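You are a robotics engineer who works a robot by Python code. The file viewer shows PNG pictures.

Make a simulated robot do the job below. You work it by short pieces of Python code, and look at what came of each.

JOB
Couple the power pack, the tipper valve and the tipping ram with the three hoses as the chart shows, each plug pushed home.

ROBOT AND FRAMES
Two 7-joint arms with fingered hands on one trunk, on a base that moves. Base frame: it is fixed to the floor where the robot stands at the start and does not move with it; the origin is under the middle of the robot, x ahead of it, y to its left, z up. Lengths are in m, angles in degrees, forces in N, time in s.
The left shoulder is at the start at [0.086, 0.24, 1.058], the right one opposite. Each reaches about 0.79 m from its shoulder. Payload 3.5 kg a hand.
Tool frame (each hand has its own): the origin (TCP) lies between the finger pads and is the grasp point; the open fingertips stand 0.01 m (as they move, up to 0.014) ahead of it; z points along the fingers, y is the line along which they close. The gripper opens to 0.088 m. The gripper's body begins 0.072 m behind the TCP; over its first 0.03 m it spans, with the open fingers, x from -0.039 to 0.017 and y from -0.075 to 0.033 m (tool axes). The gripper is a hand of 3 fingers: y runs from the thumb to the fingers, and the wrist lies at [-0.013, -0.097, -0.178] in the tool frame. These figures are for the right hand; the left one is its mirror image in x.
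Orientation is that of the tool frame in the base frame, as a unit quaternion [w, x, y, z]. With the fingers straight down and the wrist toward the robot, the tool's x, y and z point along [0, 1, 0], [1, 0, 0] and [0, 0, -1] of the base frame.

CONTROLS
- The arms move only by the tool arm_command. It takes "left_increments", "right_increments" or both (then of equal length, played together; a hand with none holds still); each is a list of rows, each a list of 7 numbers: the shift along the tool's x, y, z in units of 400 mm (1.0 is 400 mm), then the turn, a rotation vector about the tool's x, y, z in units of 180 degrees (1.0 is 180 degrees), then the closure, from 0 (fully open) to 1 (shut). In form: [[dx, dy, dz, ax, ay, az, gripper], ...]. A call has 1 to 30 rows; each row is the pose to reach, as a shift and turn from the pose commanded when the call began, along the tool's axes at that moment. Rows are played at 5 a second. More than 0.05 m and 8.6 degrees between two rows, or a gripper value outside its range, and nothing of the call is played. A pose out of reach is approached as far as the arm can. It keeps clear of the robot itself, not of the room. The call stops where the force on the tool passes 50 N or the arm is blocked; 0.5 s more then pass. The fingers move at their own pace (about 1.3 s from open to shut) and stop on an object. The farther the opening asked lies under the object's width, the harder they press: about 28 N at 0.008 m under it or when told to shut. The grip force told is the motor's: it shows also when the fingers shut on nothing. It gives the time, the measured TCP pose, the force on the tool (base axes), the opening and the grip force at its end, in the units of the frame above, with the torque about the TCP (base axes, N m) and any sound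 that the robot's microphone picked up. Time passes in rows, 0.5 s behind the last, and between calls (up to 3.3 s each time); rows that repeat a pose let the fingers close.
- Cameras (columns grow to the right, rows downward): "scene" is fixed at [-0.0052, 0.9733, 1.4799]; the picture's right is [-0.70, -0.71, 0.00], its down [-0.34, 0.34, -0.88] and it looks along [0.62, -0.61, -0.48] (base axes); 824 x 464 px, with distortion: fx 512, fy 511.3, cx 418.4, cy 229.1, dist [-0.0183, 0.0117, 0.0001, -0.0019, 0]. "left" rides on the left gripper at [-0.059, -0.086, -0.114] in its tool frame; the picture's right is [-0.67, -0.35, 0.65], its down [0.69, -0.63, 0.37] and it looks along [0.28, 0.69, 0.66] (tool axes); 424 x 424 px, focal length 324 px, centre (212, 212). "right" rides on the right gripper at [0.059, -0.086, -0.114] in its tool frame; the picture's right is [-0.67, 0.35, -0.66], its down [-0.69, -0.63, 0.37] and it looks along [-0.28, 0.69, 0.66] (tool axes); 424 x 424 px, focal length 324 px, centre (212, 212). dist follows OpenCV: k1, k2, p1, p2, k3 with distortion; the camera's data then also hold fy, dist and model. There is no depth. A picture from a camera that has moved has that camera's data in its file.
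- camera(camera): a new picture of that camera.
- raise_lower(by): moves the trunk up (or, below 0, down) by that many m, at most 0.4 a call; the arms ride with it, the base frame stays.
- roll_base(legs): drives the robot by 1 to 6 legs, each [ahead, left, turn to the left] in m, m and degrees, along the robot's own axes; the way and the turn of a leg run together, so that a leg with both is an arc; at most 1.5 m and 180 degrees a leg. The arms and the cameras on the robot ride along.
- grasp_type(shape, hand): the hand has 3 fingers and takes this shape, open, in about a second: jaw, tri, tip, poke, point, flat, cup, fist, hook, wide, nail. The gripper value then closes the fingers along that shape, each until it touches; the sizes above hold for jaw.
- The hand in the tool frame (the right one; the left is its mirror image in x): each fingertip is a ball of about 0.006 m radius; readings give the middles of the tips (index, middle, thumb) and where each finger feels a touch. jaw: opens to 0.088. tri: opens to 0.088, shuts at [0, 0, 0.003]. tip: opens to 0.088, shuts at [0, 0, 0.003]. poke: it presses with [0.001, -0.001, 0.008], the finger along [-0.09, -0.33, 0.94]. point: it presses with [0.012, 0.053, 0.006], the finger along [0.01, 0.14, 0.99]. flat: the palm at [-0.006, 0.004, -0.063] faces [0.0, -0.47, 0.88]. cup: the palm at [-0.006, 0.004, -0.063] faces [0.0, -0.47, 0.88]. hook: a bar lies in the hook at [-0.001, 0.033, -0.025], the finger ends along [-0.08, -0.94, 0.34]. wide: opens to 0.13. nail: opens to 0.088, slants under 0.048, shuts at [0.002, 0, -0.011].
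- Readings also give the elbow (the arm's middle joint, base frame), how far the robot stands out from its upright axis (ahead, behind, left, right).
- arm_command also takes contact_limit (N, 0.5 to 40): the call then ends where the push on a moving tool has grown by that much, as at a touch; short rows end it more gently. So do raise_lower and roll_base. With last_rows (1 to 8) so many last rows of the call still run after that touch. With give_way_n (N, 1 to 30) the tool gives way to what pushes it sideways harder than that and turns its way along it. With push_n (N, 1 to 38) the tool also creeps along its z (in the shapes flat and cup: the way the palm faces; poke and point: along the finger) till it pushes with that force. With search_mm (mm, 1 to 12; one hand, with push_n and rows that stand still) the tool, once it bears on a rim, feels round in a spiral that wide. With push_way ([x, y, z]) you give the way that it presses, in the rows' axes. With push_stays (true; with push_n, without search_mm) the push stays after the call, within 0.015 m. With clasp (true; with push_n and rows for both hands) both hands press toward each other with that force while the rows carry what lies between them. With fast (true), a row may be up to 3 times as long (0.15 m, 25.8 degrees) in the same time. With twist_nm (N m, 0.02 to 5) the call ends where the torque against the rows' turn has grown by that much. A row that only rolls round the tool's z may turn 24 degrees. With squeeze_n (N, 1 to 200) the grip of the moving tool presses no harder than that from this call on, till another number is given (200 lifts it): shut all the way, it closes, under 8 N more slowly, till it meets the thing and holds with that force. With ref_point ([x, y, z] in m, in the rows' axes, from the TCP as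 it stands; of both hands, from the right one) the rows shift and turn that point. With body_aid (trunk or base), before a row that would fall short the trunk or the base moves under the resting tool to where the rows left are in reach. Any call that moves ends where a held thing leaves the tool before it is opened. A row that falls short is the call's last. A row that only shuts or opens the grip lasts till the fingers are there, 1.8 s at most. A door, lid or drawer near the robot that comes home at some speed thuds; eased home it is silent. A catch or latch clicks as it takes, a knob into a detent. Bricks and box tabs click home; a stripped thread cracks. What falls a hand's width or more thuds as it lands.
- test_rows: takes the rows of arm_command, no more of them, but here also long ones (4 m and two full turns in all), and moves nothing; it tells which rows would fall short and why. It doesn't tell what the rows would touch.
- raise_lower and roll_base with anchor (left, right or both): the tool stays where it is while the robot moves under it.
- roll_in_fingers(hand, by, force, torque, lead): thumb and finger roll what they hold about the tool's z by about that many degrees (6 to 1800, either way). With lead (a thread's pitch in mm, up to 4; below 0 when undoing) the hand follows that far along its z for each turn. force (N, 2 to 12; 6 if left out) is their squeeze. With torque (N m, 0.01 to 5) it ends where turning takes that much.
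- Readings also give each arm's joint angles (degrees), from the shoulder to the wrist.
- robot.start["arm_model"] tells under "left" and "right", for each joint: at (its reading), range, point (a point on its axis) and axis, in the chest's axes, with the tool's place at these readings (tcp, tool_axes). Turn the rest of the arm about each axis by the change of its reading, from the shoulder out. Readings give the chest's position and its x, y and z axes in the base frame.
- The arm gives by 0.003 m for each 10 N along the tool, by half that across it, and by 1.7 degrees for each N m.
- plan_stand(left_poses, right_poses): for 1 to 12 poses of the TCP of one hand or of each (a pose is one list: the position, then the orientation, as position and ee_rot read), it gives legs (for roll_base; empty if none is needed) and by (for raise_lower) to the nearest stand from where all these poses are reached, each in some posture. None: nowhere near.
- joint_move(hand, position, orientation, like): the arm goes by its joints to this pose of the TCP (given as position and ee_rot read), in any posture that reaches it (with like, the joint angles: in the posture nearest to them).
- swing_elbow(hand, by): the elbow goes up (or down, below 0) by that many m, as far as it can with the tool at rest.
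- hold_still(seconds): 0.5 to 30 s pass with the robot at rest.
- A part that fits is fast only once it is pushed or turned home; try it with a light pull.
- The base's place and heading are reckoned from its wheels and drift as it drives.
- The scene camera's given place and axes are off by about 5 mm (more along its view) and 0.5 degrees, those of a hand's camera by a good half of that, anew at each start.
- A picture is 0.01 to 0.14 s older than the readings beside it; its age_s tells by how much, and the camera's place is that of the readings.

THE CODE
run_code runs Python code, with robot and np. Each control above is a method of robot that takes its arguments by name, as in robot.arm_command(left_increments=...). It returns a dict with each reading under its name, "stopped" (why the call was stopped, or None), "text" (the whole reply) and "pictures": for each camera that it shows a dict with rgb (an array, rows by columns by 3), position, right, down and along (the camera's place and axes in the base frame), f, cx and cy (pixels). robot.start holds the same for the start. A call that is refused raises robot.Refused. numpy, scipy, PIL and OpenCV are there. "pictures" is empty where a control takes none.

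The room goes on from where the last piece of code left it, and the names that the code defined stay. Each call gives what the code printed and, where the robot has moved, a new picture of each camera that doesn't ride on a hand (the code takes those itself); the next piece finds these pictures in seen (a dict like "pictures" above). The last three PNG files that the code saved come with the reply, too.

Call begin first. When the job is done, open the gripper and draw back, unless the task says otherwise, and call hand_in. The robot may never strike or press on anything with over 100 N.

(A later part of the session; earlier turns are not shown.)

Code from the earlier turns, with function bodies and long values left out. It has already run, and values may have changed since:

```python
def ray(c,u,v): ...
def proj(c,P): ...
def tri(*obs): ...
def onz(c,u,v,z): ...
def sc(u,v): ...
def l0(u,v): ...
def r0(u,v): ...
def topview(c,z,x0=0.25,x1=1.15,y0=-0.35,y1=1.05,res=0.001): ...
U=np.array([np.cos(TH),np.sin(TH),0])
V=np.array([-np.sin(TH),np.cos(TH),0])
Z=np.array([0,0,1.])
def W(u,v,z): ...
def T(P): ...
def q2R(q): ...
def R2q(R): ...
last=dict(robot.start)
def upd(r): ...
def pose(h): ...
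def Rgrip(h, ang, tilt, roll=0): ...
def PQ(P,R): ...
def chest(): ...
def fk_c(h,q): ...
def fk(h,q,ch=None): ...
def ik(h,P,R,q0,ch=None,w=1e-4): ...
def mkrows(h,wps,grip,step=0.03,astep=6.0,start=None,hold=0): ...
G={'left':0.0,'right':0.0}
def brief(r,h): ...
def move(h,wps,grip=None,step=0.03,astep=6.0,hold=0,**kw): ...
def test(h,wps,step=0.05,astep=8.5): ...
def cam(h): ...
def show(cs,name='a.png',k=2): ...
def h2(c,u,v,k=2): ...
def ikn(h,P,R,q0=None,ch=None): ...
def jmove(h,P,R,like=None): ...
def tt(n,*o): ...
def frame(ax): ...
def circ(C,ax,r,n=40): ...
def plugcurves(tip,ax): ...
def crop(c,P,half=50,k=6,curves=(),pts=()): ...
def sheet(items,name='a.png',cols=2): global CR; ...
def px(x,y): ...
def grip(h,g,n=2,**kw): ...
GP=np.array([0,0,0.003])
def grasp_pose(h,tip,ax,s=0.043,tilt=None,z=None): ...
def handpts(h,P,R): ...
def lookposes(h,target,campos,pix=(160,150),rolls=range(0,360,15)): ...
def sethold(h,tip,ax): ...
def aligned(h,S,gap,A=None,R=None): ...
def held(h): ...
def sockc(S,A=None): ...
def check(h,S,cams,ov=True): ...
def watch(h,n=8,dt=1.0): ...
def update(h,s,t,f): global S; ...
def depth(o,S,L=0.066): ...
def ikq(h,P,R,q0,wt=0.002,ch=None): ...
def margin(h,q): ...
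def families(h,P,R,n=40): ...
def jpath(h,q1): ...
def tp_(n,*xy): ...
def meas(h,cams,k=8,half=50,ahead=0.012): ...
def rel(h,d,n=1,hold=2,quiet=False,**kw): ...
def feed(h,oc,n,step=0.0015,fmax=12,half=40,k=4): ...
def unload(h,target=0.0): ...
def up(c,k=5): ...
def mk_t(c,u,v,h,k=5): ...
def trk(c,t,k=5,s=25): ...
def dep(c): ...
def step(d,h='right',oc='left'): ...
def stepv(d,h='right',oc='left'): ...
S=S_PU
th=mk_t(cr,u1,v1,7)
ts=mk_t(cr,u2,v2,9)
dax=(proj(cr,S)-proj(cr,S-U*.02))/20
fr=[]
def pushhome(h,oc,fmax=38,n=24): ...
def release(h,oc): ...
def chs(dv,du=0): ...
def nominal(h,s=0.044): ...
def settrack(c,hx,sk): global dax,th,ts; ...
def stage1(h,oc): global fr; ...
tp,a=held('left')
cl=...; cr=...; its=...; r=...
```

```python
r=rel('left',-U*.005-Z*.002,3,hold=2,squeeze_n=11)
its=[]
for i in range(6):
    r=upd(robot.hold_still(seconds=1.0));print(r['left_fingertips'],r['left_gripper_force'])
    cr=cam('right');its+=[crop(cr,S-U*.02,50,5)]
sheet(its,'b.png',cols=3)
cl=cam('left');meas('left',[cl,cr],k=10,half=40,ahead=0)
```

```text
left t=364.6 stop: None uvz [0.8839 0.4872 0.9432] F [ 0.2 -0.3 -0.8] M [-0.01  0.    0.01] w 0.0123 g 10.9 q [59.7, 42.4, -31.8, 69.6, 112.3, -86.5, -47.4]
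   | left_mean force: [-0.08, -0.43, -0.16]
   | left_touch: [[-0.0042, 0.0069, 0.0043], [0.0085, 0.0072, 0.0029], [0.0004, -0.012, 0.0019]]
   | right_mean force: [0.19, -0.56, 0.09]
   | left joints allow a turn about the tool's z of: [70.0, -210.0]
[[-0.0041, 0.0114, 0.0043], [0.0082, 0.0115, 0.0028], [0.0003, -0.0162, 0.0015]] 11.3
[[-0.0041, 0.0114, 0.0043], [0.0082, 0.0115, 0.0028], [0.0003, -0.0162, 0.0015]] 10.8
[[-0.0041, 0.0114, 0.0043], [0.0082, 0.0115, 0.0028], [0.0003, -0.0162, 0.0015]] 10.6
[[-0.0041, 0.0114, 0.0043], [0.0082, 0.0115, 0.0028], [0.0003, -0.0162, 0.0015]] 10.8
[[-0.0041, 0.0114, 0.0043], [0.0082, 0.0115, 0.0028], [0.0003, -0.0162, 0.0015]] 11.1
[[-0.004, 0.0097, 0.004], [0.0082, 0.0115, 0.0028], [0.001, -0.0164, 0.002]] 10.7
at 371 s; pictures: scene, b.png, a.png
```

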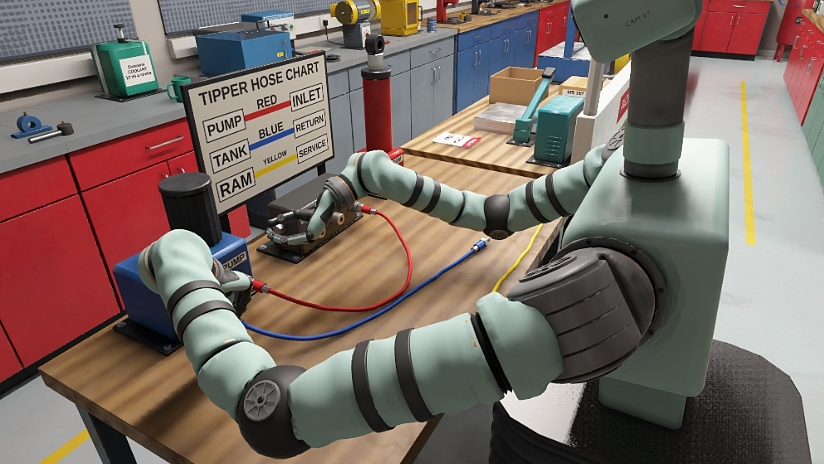

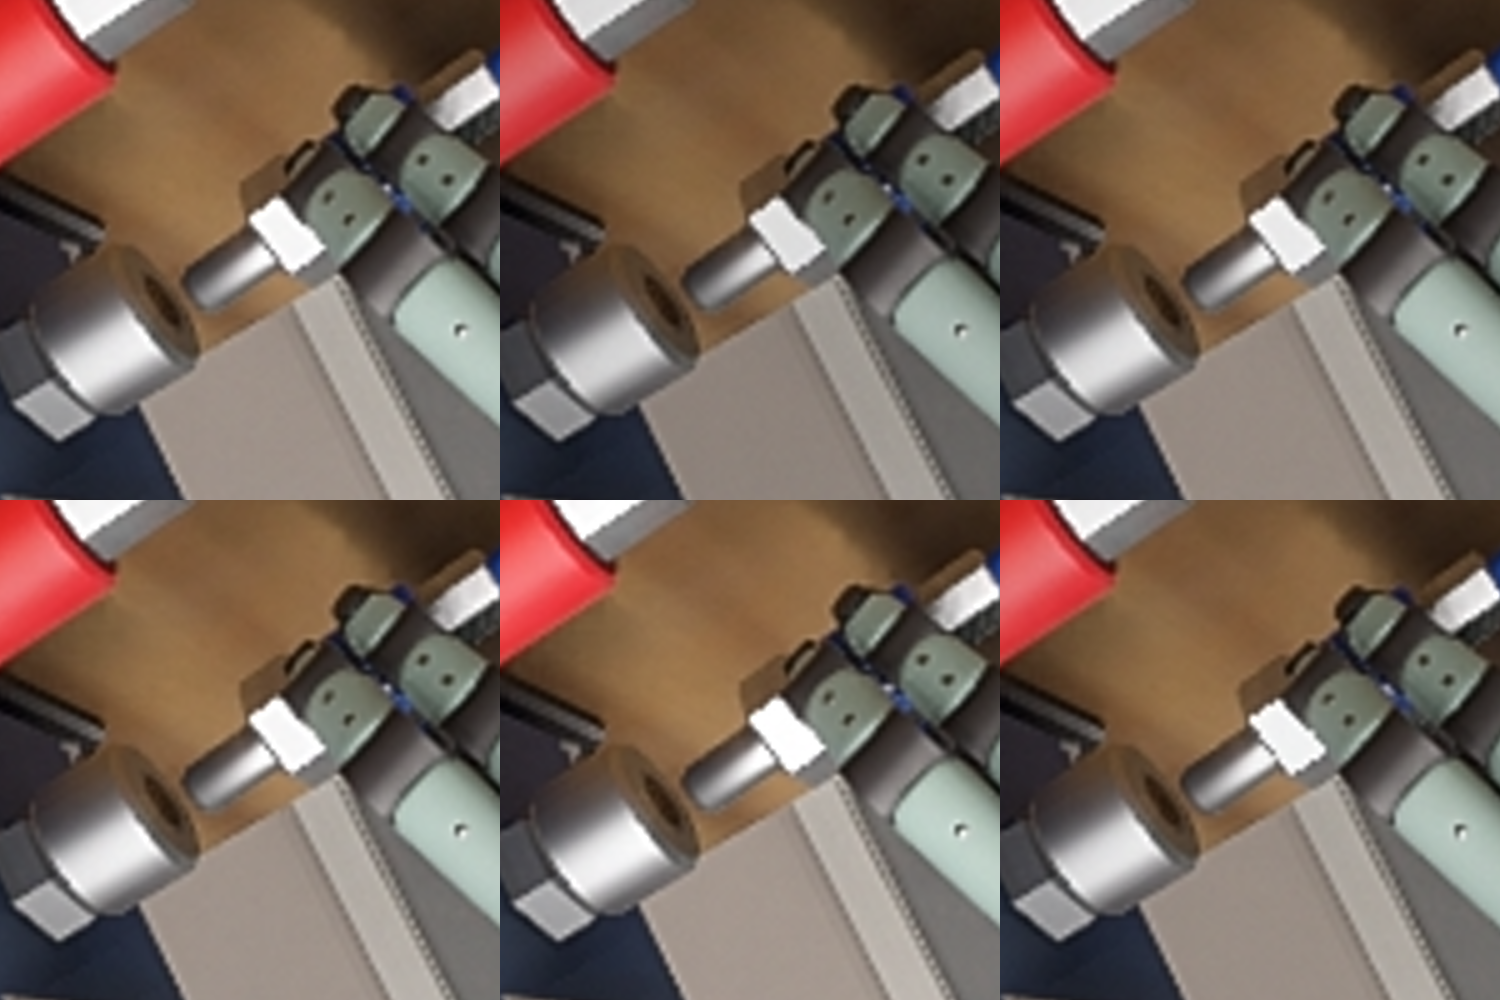

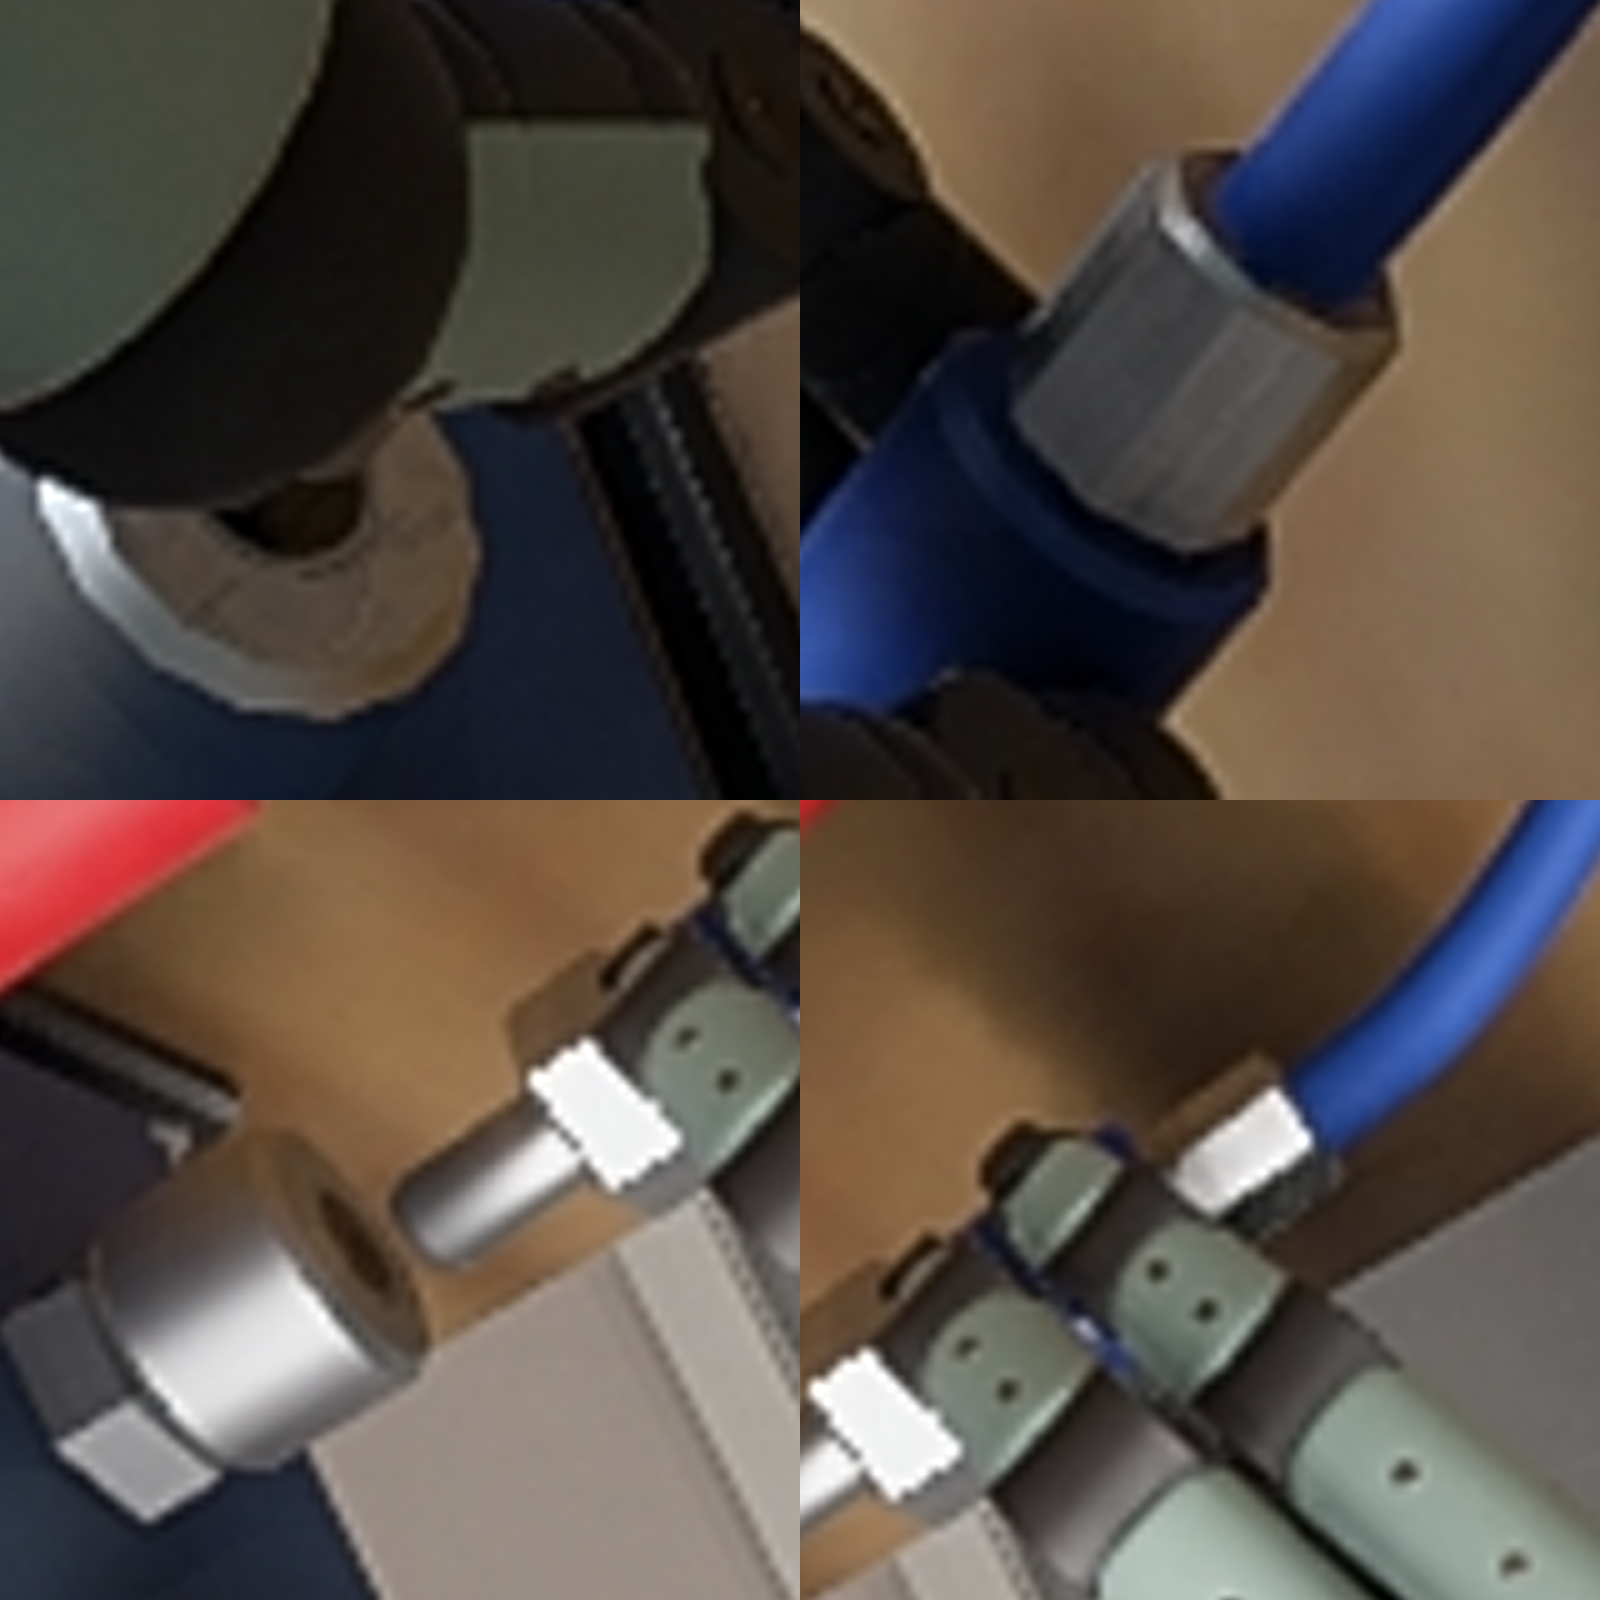

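```python
update('left',[(277,476),(354,1243)],[(327,413),(415,1232)],[(1278,250),(1300,1115)])
r=move('left',aligned('left',S,0.004),step=0.002,astep=1,hold=3)
r=upd(robot.hold_still(seconds=1.0))
cr=cam('right');cl=cam('left');meas('left',[cl,cr],k=10,half=40,ahead=0)
```

```text
sock [0.9309 0.489  0.9399] [1.7 1.7]
tip [0.925  0.4897 0.9409] [0.7 0.7]
ferr [0.8597 0.4885 0.937 ] [2.1 2.1]
axis [0.998  0.0177 0.06  ] len 0.06537623660695241 tip-sock [-0.0059  0.0007  0.001 ]
held (array([ 0.0384, -0.0026,  0.0145]), array([ 0.9699, -0.0191,  0.2428]))
left t=372.2 stop: None uvz [0.8855 0.4857 0.9429] F [-0.8 -0.1 -0.7] M [ 0.02 -0.04  0.02] w 0.0119 g 11.1 q [62.7, 41.0, -32.9, 64.0, 116.0, -90.8, -47.2]
   | left_mean force: [0.1, 0.11, -0.97]
   | left_touch: [[-0.0063, 0.0062, 0.0039], [0.0084, 0.0069, 0.0025], [0.0, -0.0127, 0.0023]]
   | right_mean force: [-0.11, 0.12, 0.11]
   | left joints allow a turn about the tool's z of: [40.0, -210.0]
at 373 s; pictures: scene, a.png
```

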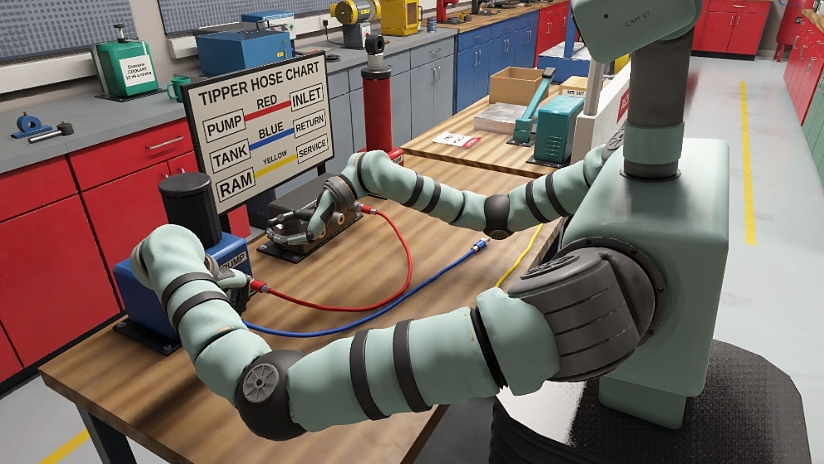

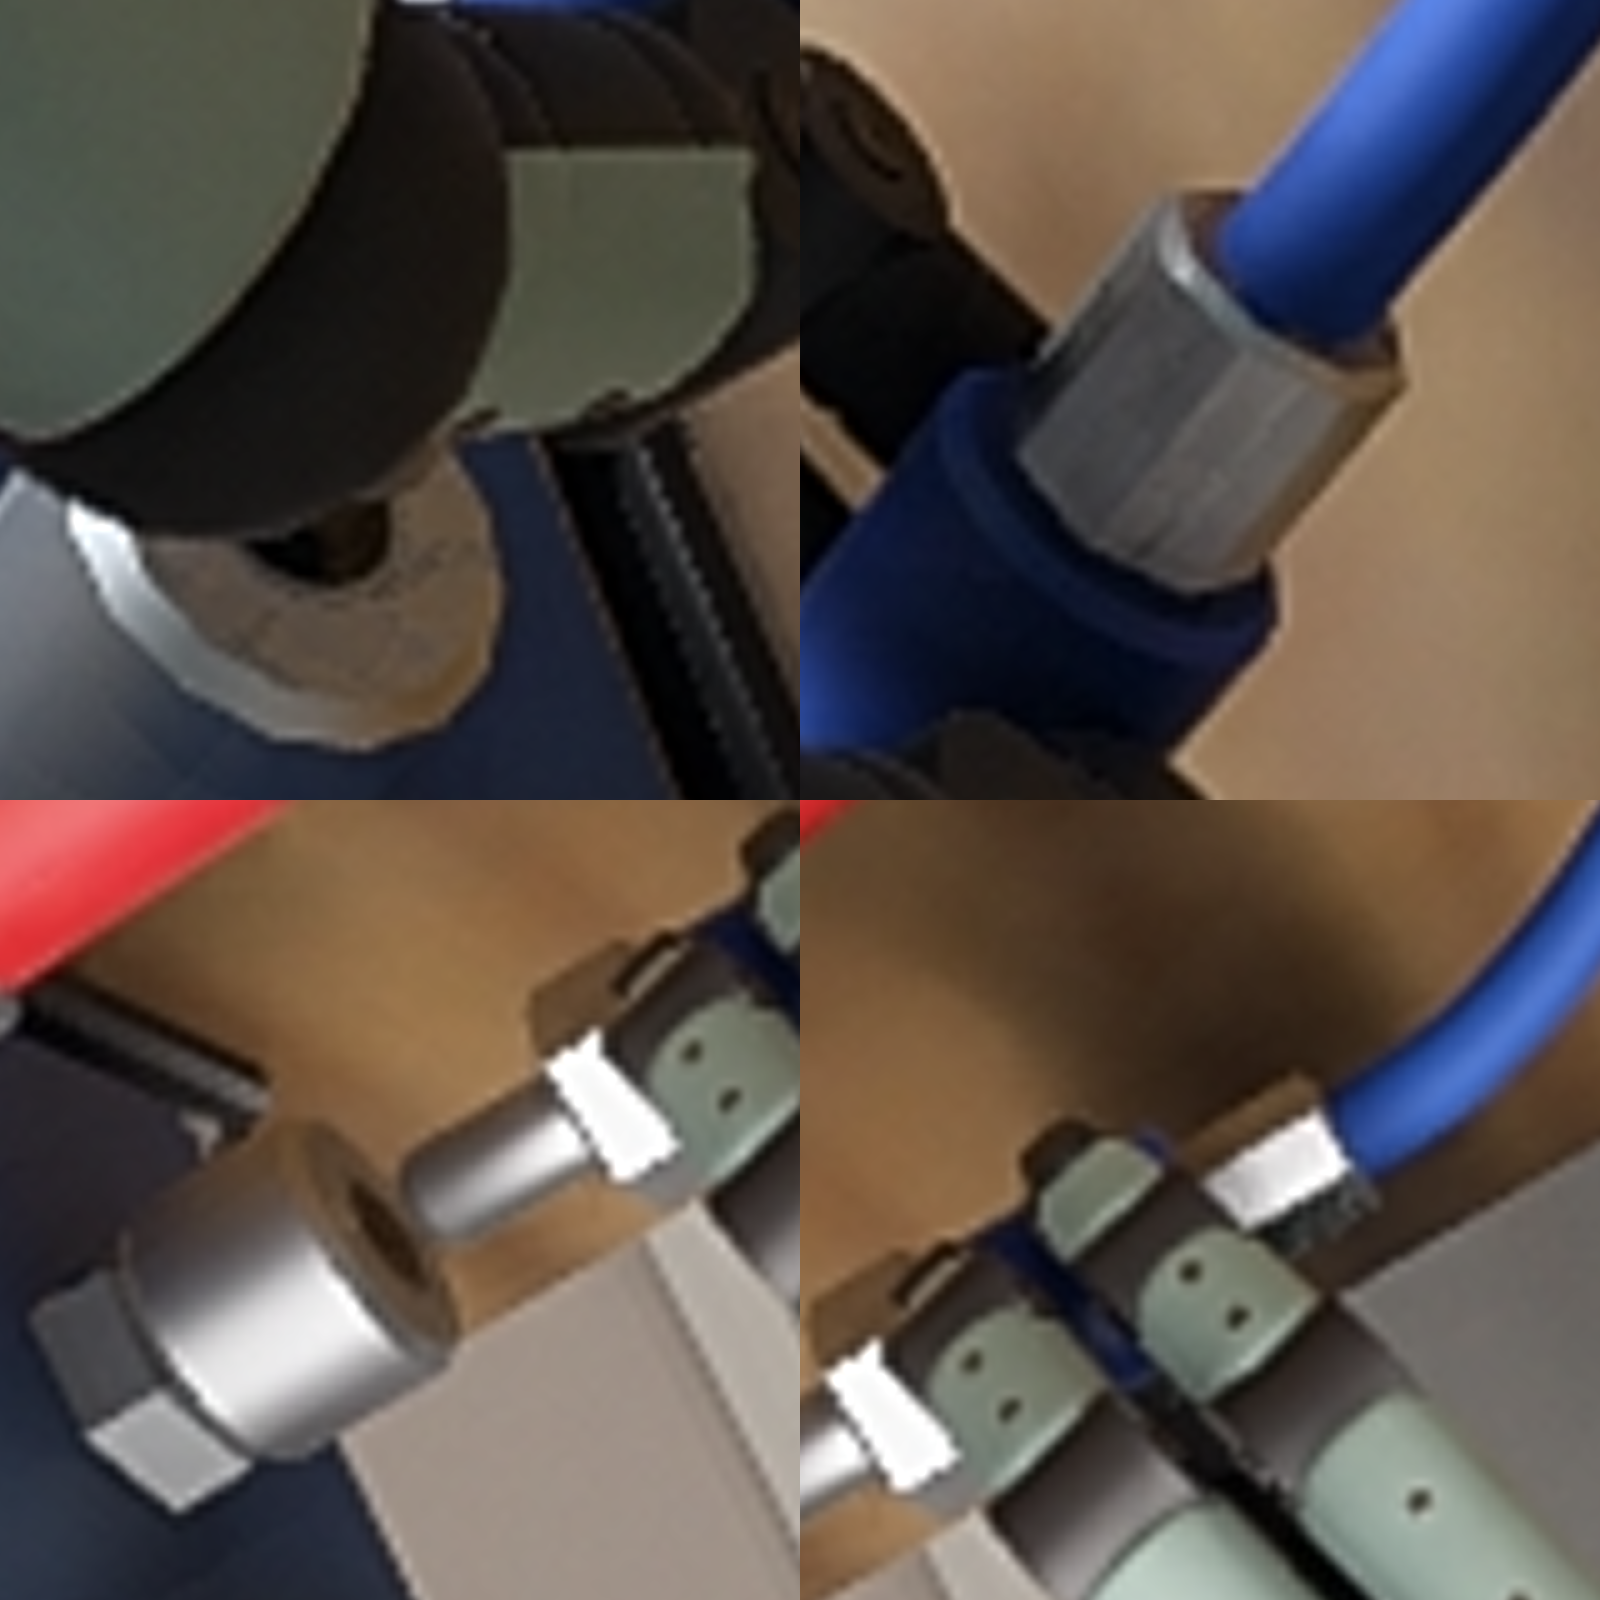

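```python
settrack(cr,(570,1030),(250,1330))
r=rel('left',U*.012,6,hold=1,contact_limit=4)
cr=cam('right');cl=cam('left');print(dep(cr));sheet([crop(cl,S,40,8),crop(cr,S-U*.01,40,8)])
```

```text
left t=375.4 stop: stopped in row 7 (left hand): the force on the tool changed by as much as was asked; the commanded pose now lies on the row's line, as far along as the tool got uvz [0.8957 0.4854 0.9443] F [-2.5 -0.8 -1.2] M [ 0.01 -0.01  0.03] w 0.0128 g 11.0 q [64.8, 39.2, -32.9, 59.0, 116.0, -91.4, -49.4]
   | left_touch: [[-0.0058, 0.0076, 0.0047], [0.0097, 0.0078, 0.0025], [-0.002, -0.0125, 0.0016]]
   | left joints allow a turn about the tool's z of: [30.0, -200.0]
   | stopped in row 7 (left hand): the force on the tool changed by as much as was asked; the commanded pose now lies on the row's line, as far along as the tool got
(12.0, 0.79, 1.0)
at 375 s; pictures: scene, a.png
```

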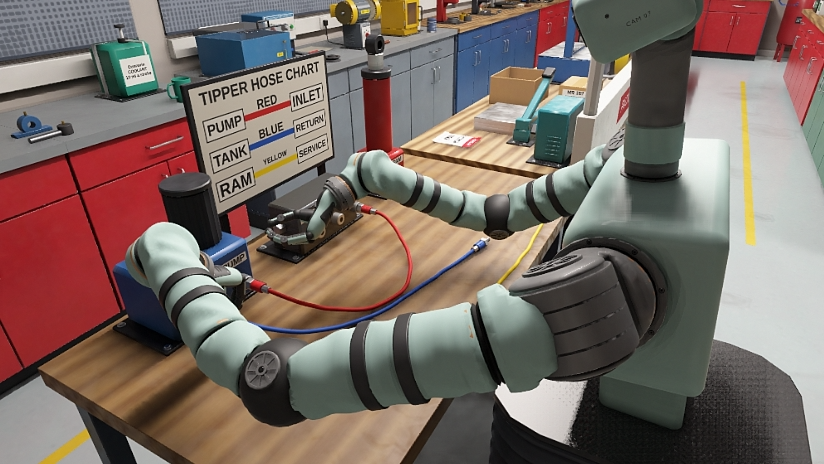

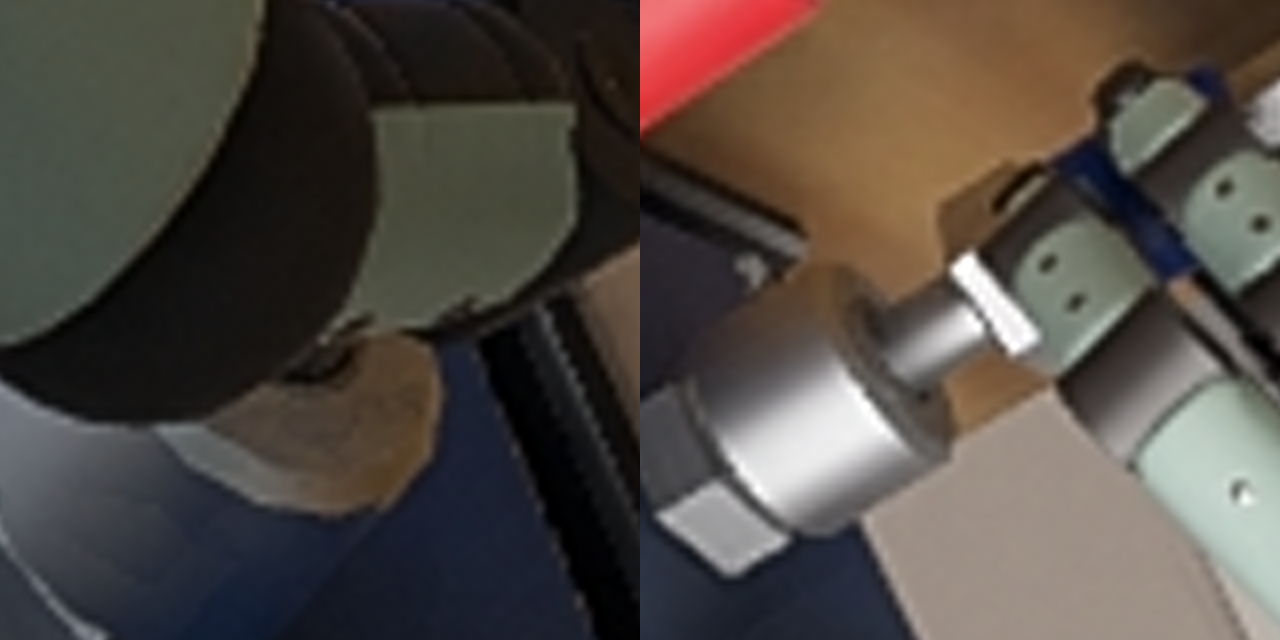

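```python
settrack(cr,(955,225),(790,450))
def stage2(h,oc,fmax=13.5):
    global fr
    fr=[]
    r=grip(h,1.0,2,squeeze_n=24)
    for i in range(12):
        F=stepv(U*.0016,h,oc)
        if F[0]<-fmax:break
    sheet([crop(c,S-U*.012,40,4) for c in fr],cols=5)
stage2('left','right')
```

```text
left t=376.2 stop: None uvz [0.8958 0.4849 0.9442] F [-3.7 -0.4 -1.3] M [-0.01 -0.01 -0.02] w 0.0105 g 24.0 q [64.8, 39.1, -32.9, 58.9, 116.1, -91.5, -49.5]
   | left_mean force: [-3.25, -1.6, -0.74]
   | left_touch: [[-0.0061, 0.0075, 0.0035], [0.0099, 0.0074, 0.0026], [-0.0014, -0.0122, 0.0022]]
   | right_mean force: [0.23, 0.18, -0.24]
   | left joints allow a turn about the tool's z of: [30.0, -200.0]
   tips [[-0.005, 0.0105, 0.0046], [0.0104, 0.0096, 0.0028], [-0.0019, -0.0147, 0.0018]]
(0.1, 0.9, 1.0) [-4.8 -0.9 -1.1] [-0.01  0.02  0.02] [-0.0061, 0.0106, 0.0047] [-0.0019, -0.0147, 0.0018] None
(1.2, 0.9, 1.0) [-8.3 -0.6 -0.7] [-0.02  0.05  0.  ] [-0.0061, 0.0106, 0.0047] [-0.0019, -0.0147, 0.0018] None
(2.8, 0.81, 1.0) [-10.   -0.4  -0.3] [-0.03  0.06  0.07] [-0.0061, 0.0106, 0.0047] [-0.0019, -0.0147, 0.0018] None
(3.7, 0.94, 1.0) [-7.3  1.2 -0.3] [ 0.02 -0.03  0.1 ] [-0.0061, 0.0106, 0.0047] [-0.0005, -0.0148, 0.0019] None
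(7.4, 0.83, 1.0) [-8.4  1.2 -0.8] [-0.03 -0.01  0.09] [-0.0061, 0.0106, 0.0047] [-0.0005, -0.0148, 0.0019] None
(8.2, 0.79, 1.0) [-11.4   0.7  -0.2] [-0.02  0.02  0.1 ] [-0.0061, 0.0106, 0.0047] [-0.0005, -0.0148, 0.0019] None
(8.0, 0.69, 1.0) [-15.2   0.3  -0.8] [0.01 0.05 0.05] [-0.0061, 0.0106, 0.0047] [-0.0005, -0.0148, 0.0019] None
at 383 s; pictures: scene, a.png
```

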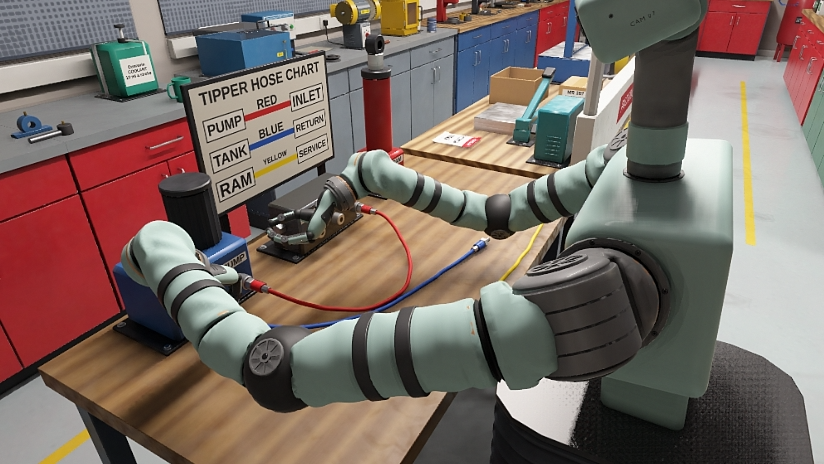

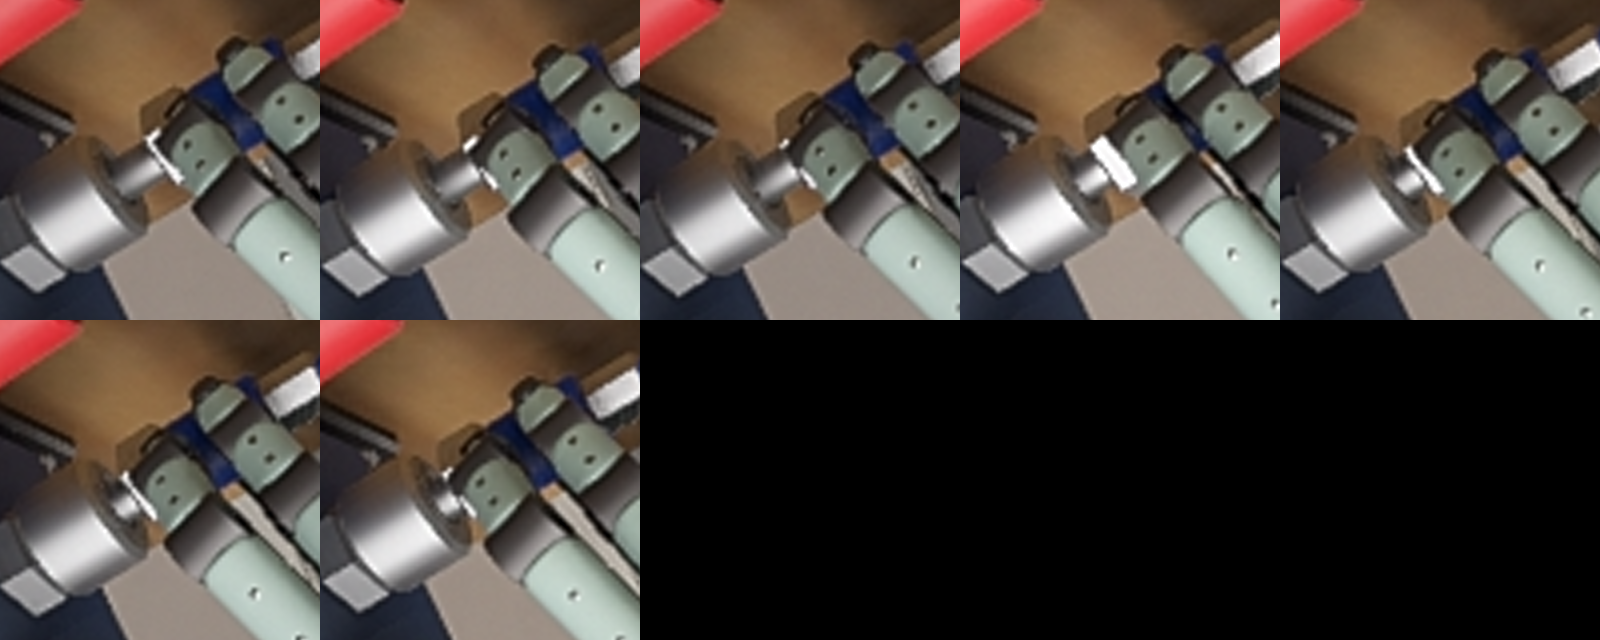

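```python
def to_pinch(h,oc,dz=0.0,dv=0.0,tilt=45):
    sg=1 if h=='left' else -1
    for i in range(6):
        r=rel(h,-U*.003,2,quiet=True,hold=2);F=T(r[h+'_mean force'])
        if F[0]>-6:break
    r=grip(h,0.6,1)
    P,R=pose(h);Rp=Rgrip(h,0,tilt)
    r=move(h,[(P+W(-.01,0,.03),R)],step=0.01,hold=0,contact_limit=6)
    r=move(h,[(S+W(-.07,sg*.02,.07),Rp)],step=0.01,astep=4,hold=1)
    r=upd(robot.grasp_type(shape='tip',hand=h));G[h]=0
    r=grip(h,0.6,1)
    C=S+U*(0.0115-0.060)+V*dv+Z*dz
    r=move(h,[(C-Rp@GP+W(-.003,0,.03),Rp)],step=0.01,astep=4,hold=1)
    r=move(h,[(C-Rp@GP,Rp)],step=0.005,astep=4,hold=1,contact_limit=5);print('elbow',T(r[h+'_elbow']))
    c1=cam(h);c2=cam(oc);P,R=pose(h)
    sheet([crop(c1,P,66,6),crop(c2,P+U*.015,66,6)]);return c1,c2
cl,cr=to_pinch('left','right',dz=-.001,dv=-.001)
```

```text
left t=387.1 stop: None uvz [0.902  0.4849 0.9436] F [-0.1 -0.4 -0.1] M [ 0.01 -0.    0.01] w 0.0334 g 0.1 q [65.6, 38.4, -32.7, 56.7, 115.9, -91.7, -50.6]
   | left_mean force: [-0.36, -0.03, -0.27]
   | right_mean force: [-0.27, -0.02, -0.04]
   | left joints allow a turn about the tool's z of: [30.0, -200.0]
   tips [[-0.0054, 0.0227, 0.0044], [0.0092, 0.0226, 0.0034], [0.0012, -0.0246, 0.0021]]
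left t=388.8 stop: None uvz [0.8906 0.4852 0.9733] F [-0.1 -0.1  0.1] M [-0.02  0.03  0.02] w 0.0334 g 0.1 q [66.1, 41.5, -32.7, 63.0, 118.0, -93.8, -44.5]
   | left joints allow a turn about the tool's z of: [40.0, -210.0]
left t=390.9 stop: None uvz [0.863  0.5094 1.0089] F [-0.1 -0.2  0.3] M [0.   0.   0.02] w 0.0334 g 0.0 q [44.0, 51.3, -19.5, 99.4, 94.3, -68.8, -53.1]
   | left joints allow a turn about the tool's z of: [260.0, -100.0]
left t=393.3 stop: None uvz [0.863  0.5092 1.0088] F [-0.7 -0.5 -0.2] M [ 0.05 -0.01 -0.01] w 0.0339 g 0.0 q [44.1, 51.3, -19.5, 99.4, 94.4, -68.9, -53.0]
   | left_mean force: [0.21, -0.16, -0.01]
   | right_mean force: [-0.06, -0.09, -0.04]
   | left joints allow a turn about the tool's z of: [260.0, -100.0]
   tips [[-0.0008, 0.0208, 0.0032], [0.008, -0.0031, -0.04], [-0.0001, -0.0212, 0.0018]]
left t=394.8 stop: None uvz [0.8765 0.4879 0.972 ] F [0.2 0.1 0.1] M [-0.01 -0.01  0.01] w 0.0342 g 0.1 q [44.2, 45.9, -22.6, 95.0, 88.6, -65.7, -56.1]
   | left joints allow a turn about the tool's z of: [260.0, -90.0]
left t=396.6 stop: None uvz [0.8807 0.4893 0.9415] F [1.  0.1 0.2] M [-0.02 -0.    0.03] w 0.0342 g 0.0 q [42.0, 43.7, -22.9, 91.9, 87.1, -62.3, -60.7]
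   | left joints allow a turn about the tool's z of: [260.0, -80.0]
elbow [0.5124 0.7065 1.0113]
at 397 s; pictures: scene, a.png
```

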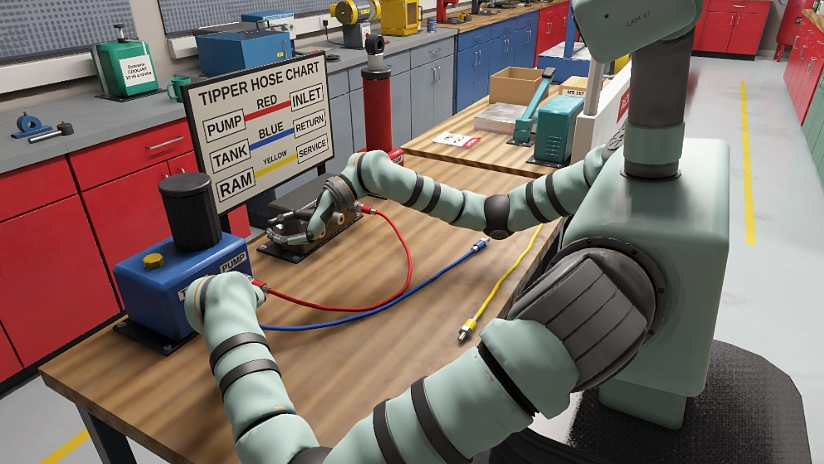

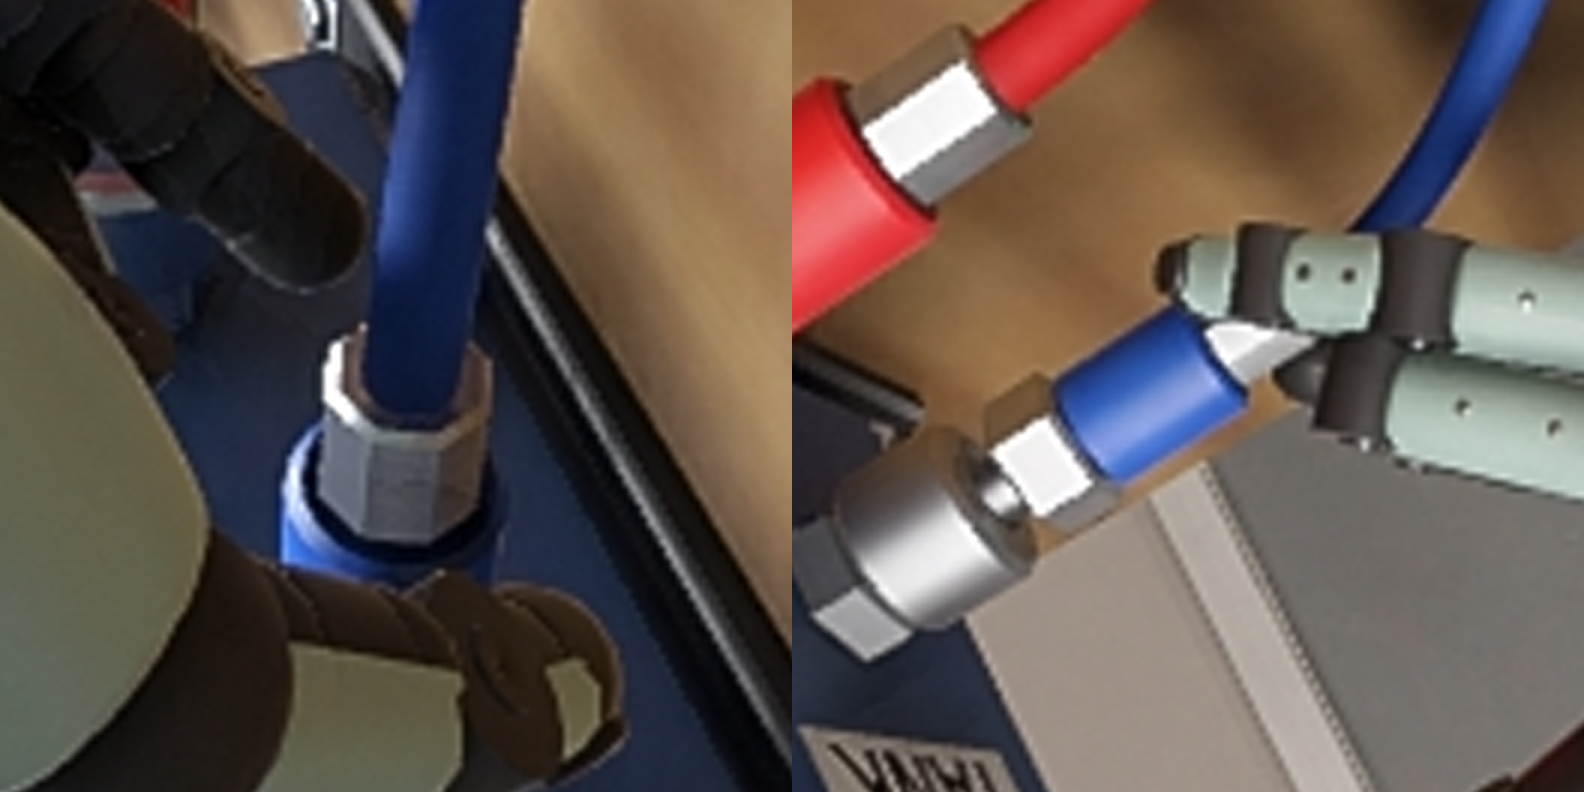

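```python
def pinch_off(h,ix,sr):
    it=tp_('index',*ix);fc=tp_('sleeve rear',*sr);sg=-1 if h=='left' else 1
    d=fc+W(-.008,sg*last[h+'_fingertips'][0][1],0.0)-it;print('off',T(d));return d
d=pinch_off('left',[(308,232),(1202,277)],[(392,497),(1210,354)])
```

```text
index [0.8827 0.4669 0.9388] [2.4 2.4]
sleeve rear [0.8908 0.4897 0.9396] [2.6 2.6]
off [ 0.0001 -0.0001  0.0008]
at 397 s; pictures: none, as the robot has not moved
```

```python
settrack(cr,(1035,440),(890,560))
r=grip('left',1.0,3,squeeze_n=12)
fr=[]
if not r['stopped']: pushhome('left','right')
sheet([crop(c,S-U*.02,40,4) for c in fr],cols=5)
```

```text
left t=398.8 stop: None uvz [0.8807 0.4895 0.9417] F [1.  0.9 0.2] M [-0.03 -0.02  0.03] w 0.0103 g 5.6 q [42.0, 43.7, -22.9, 91.9, 87.1, -62.3, -60.6]
   | left_mean force: [-0.07, 0.28, 0.29]
   | left_touch: [[-0.0015, 0.0085, 0.0033], -, [-0.0004, -0.0057, 0.0036]]
   | right_mean force: [-0.02, -0.23, 0.14]
   | left joints allow a turn about the tool's z of: [260.0, -80.0]
   tips [[-0.0018, 0.0116, 0.0027], [0.0074, -0.0031, -0.0457], [-0.0004, -0.01, 0.0029]]
(0.3, 0.99, 1.0) [-1.7  0.5  1.5] [-0.01  0.02 -0.04] [-0.0002, 0.0107, 0.0031] [-0.0007, -0.0103, 0.0025] None
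(0.3, 0.99, 1.0) [-2.7  0.1  2.3] [0.04 0.02 0.04] [-0.0023, 0.0106, 0.0035] [-0.001, -0.0088, 0.002] None
(0.2, 0.99, 1.0) [-4.3  0.2  2. ] [ 0.03 -0.01  0.  ] [0.0007, 0.0107, 0.003] [-0.001, -0.0088, 0.002] None
(0.4, 0.99, 1.0) [-9.2  0.7  1.7] [ 0.02  0.   -0.07] [0.0002, 0.0098, 0.0025] [-0.0013, -0.0087, 0.0016] None
(0.3, 0.99, 1.0) [-13.4   0.7   2.2] [ 0.01  0.08 -0.07] [-0.0002, 0.0103, 0.0038] [-0.0013, -0.0087, 0.0016] None
(0.7, 0.99, 1.0) [-19.3   1.    0.7] [ 0.04  0.06 -0.16] [-0.0002, 0.0103, 0.0038] [-0.0013, -0.0087, 0.0016] None
(0.8, 0.99, 1.0) [-20.9  -0.1   0.7] [ 0.03  0.11 -0.11] [-0.0002, 0.0103, 0.0038] [-0.0027, -0.0088, 0.0016] None
(0.9, 0.99, 1.0) [-24.4  -0.    1.2] [ 0.07  0.12 -0.15] [-0.0002, 0.0103, 0.0038] [-0.0027, -0.0088, 0.0016] None
(1.2, 0.99, 1.0) [-27.1   0.6   0.3] [ 0.05  0.11 -0.2 ] [-0.0004, 0.0107, 0.0023] [-0.0032, -0.0096, 0.0034] None
(1.3, 0.99, 1.0) [-29.5   0.5   0.3] [ 0.08  0.11 -0.2 ] [-0.0004, 0.0107, 0.0023] [-0.0032, -0.0096, 0.0034] None
(1.5, 0.99, 1.0) [-31.    0.   -0.2] [ 0.04  0.11 -0.2 ] [-0.0004, 0.0107, 0.0023] [-0.0043, -0.0087, 0.0029] None
(1.8, 0.99, 1.0) [-36.6   0.8   0.1] [ 0.1   0.17 -0.24] [-0.0018, 0.0089, 0.0021] [-0.0043, -0.0105, 0.0033] None
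(2.0, 0.99, 1.0) [-39.6   0.9  -0.2] [ 0.1   0.19 -0.23] [-0.0018, 0.0089, 0.0021] [-0.0043, -0.0105, 0.0033] None
at 411 s; pictures: scene, a.png
```

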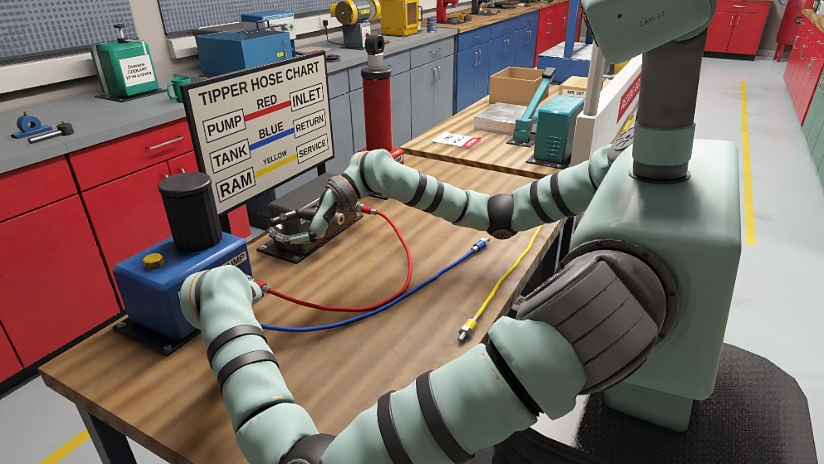

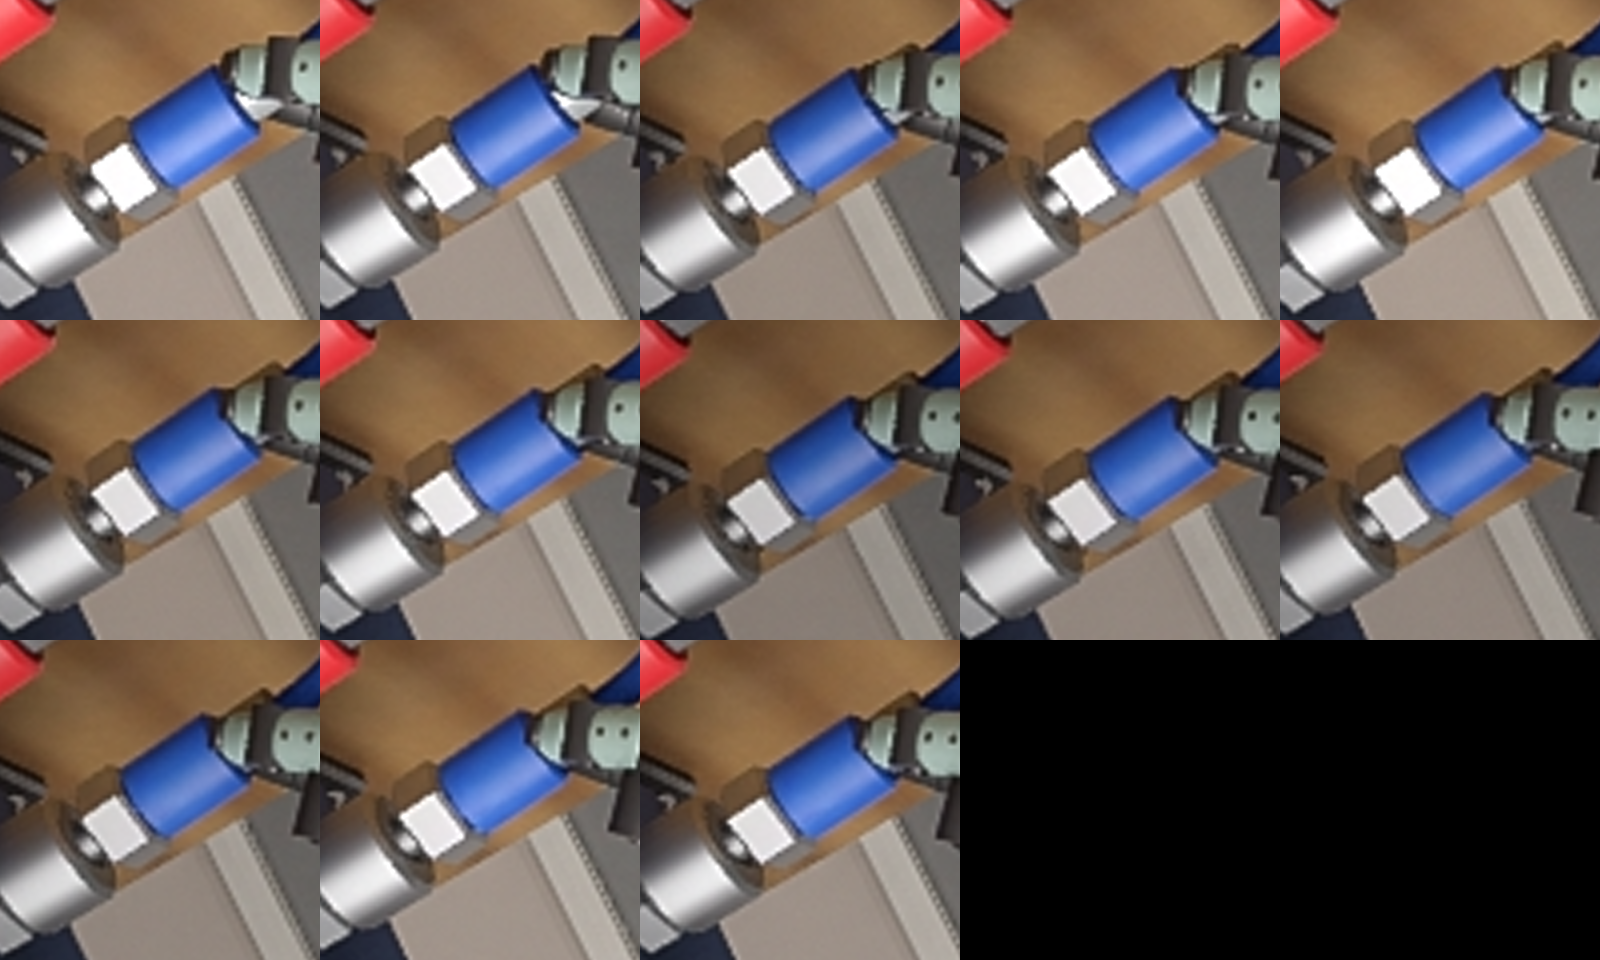

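```python
fr=[]
for i in range(5):
    F=stepv(V*.0006+Z*.0002,'left','right')
    if dep(fr[-1])[0]>4.5 or F[1]<-4.5:break
sheet([crop(c,S-U*.02,40,4) for c in fr],cols=5)
```

```text
(2.5, 0.99, 1.0) [-39.4  -1.2   0.3] [ 0.05  0.18 -0.26] [-0.0018, 0.0089, 0.0021] [-0.0043, -0.0101, 0.0036] None
(6.3, 0.99, 1.0) [-32.1  -2.    1.3] [-0.03  0.14 -0.25] [-0.0018, 0.0089, 0.0021] [-0.0043, -0.0102, 0.0031] None
at 413 s; pictures: scene, a.png
```

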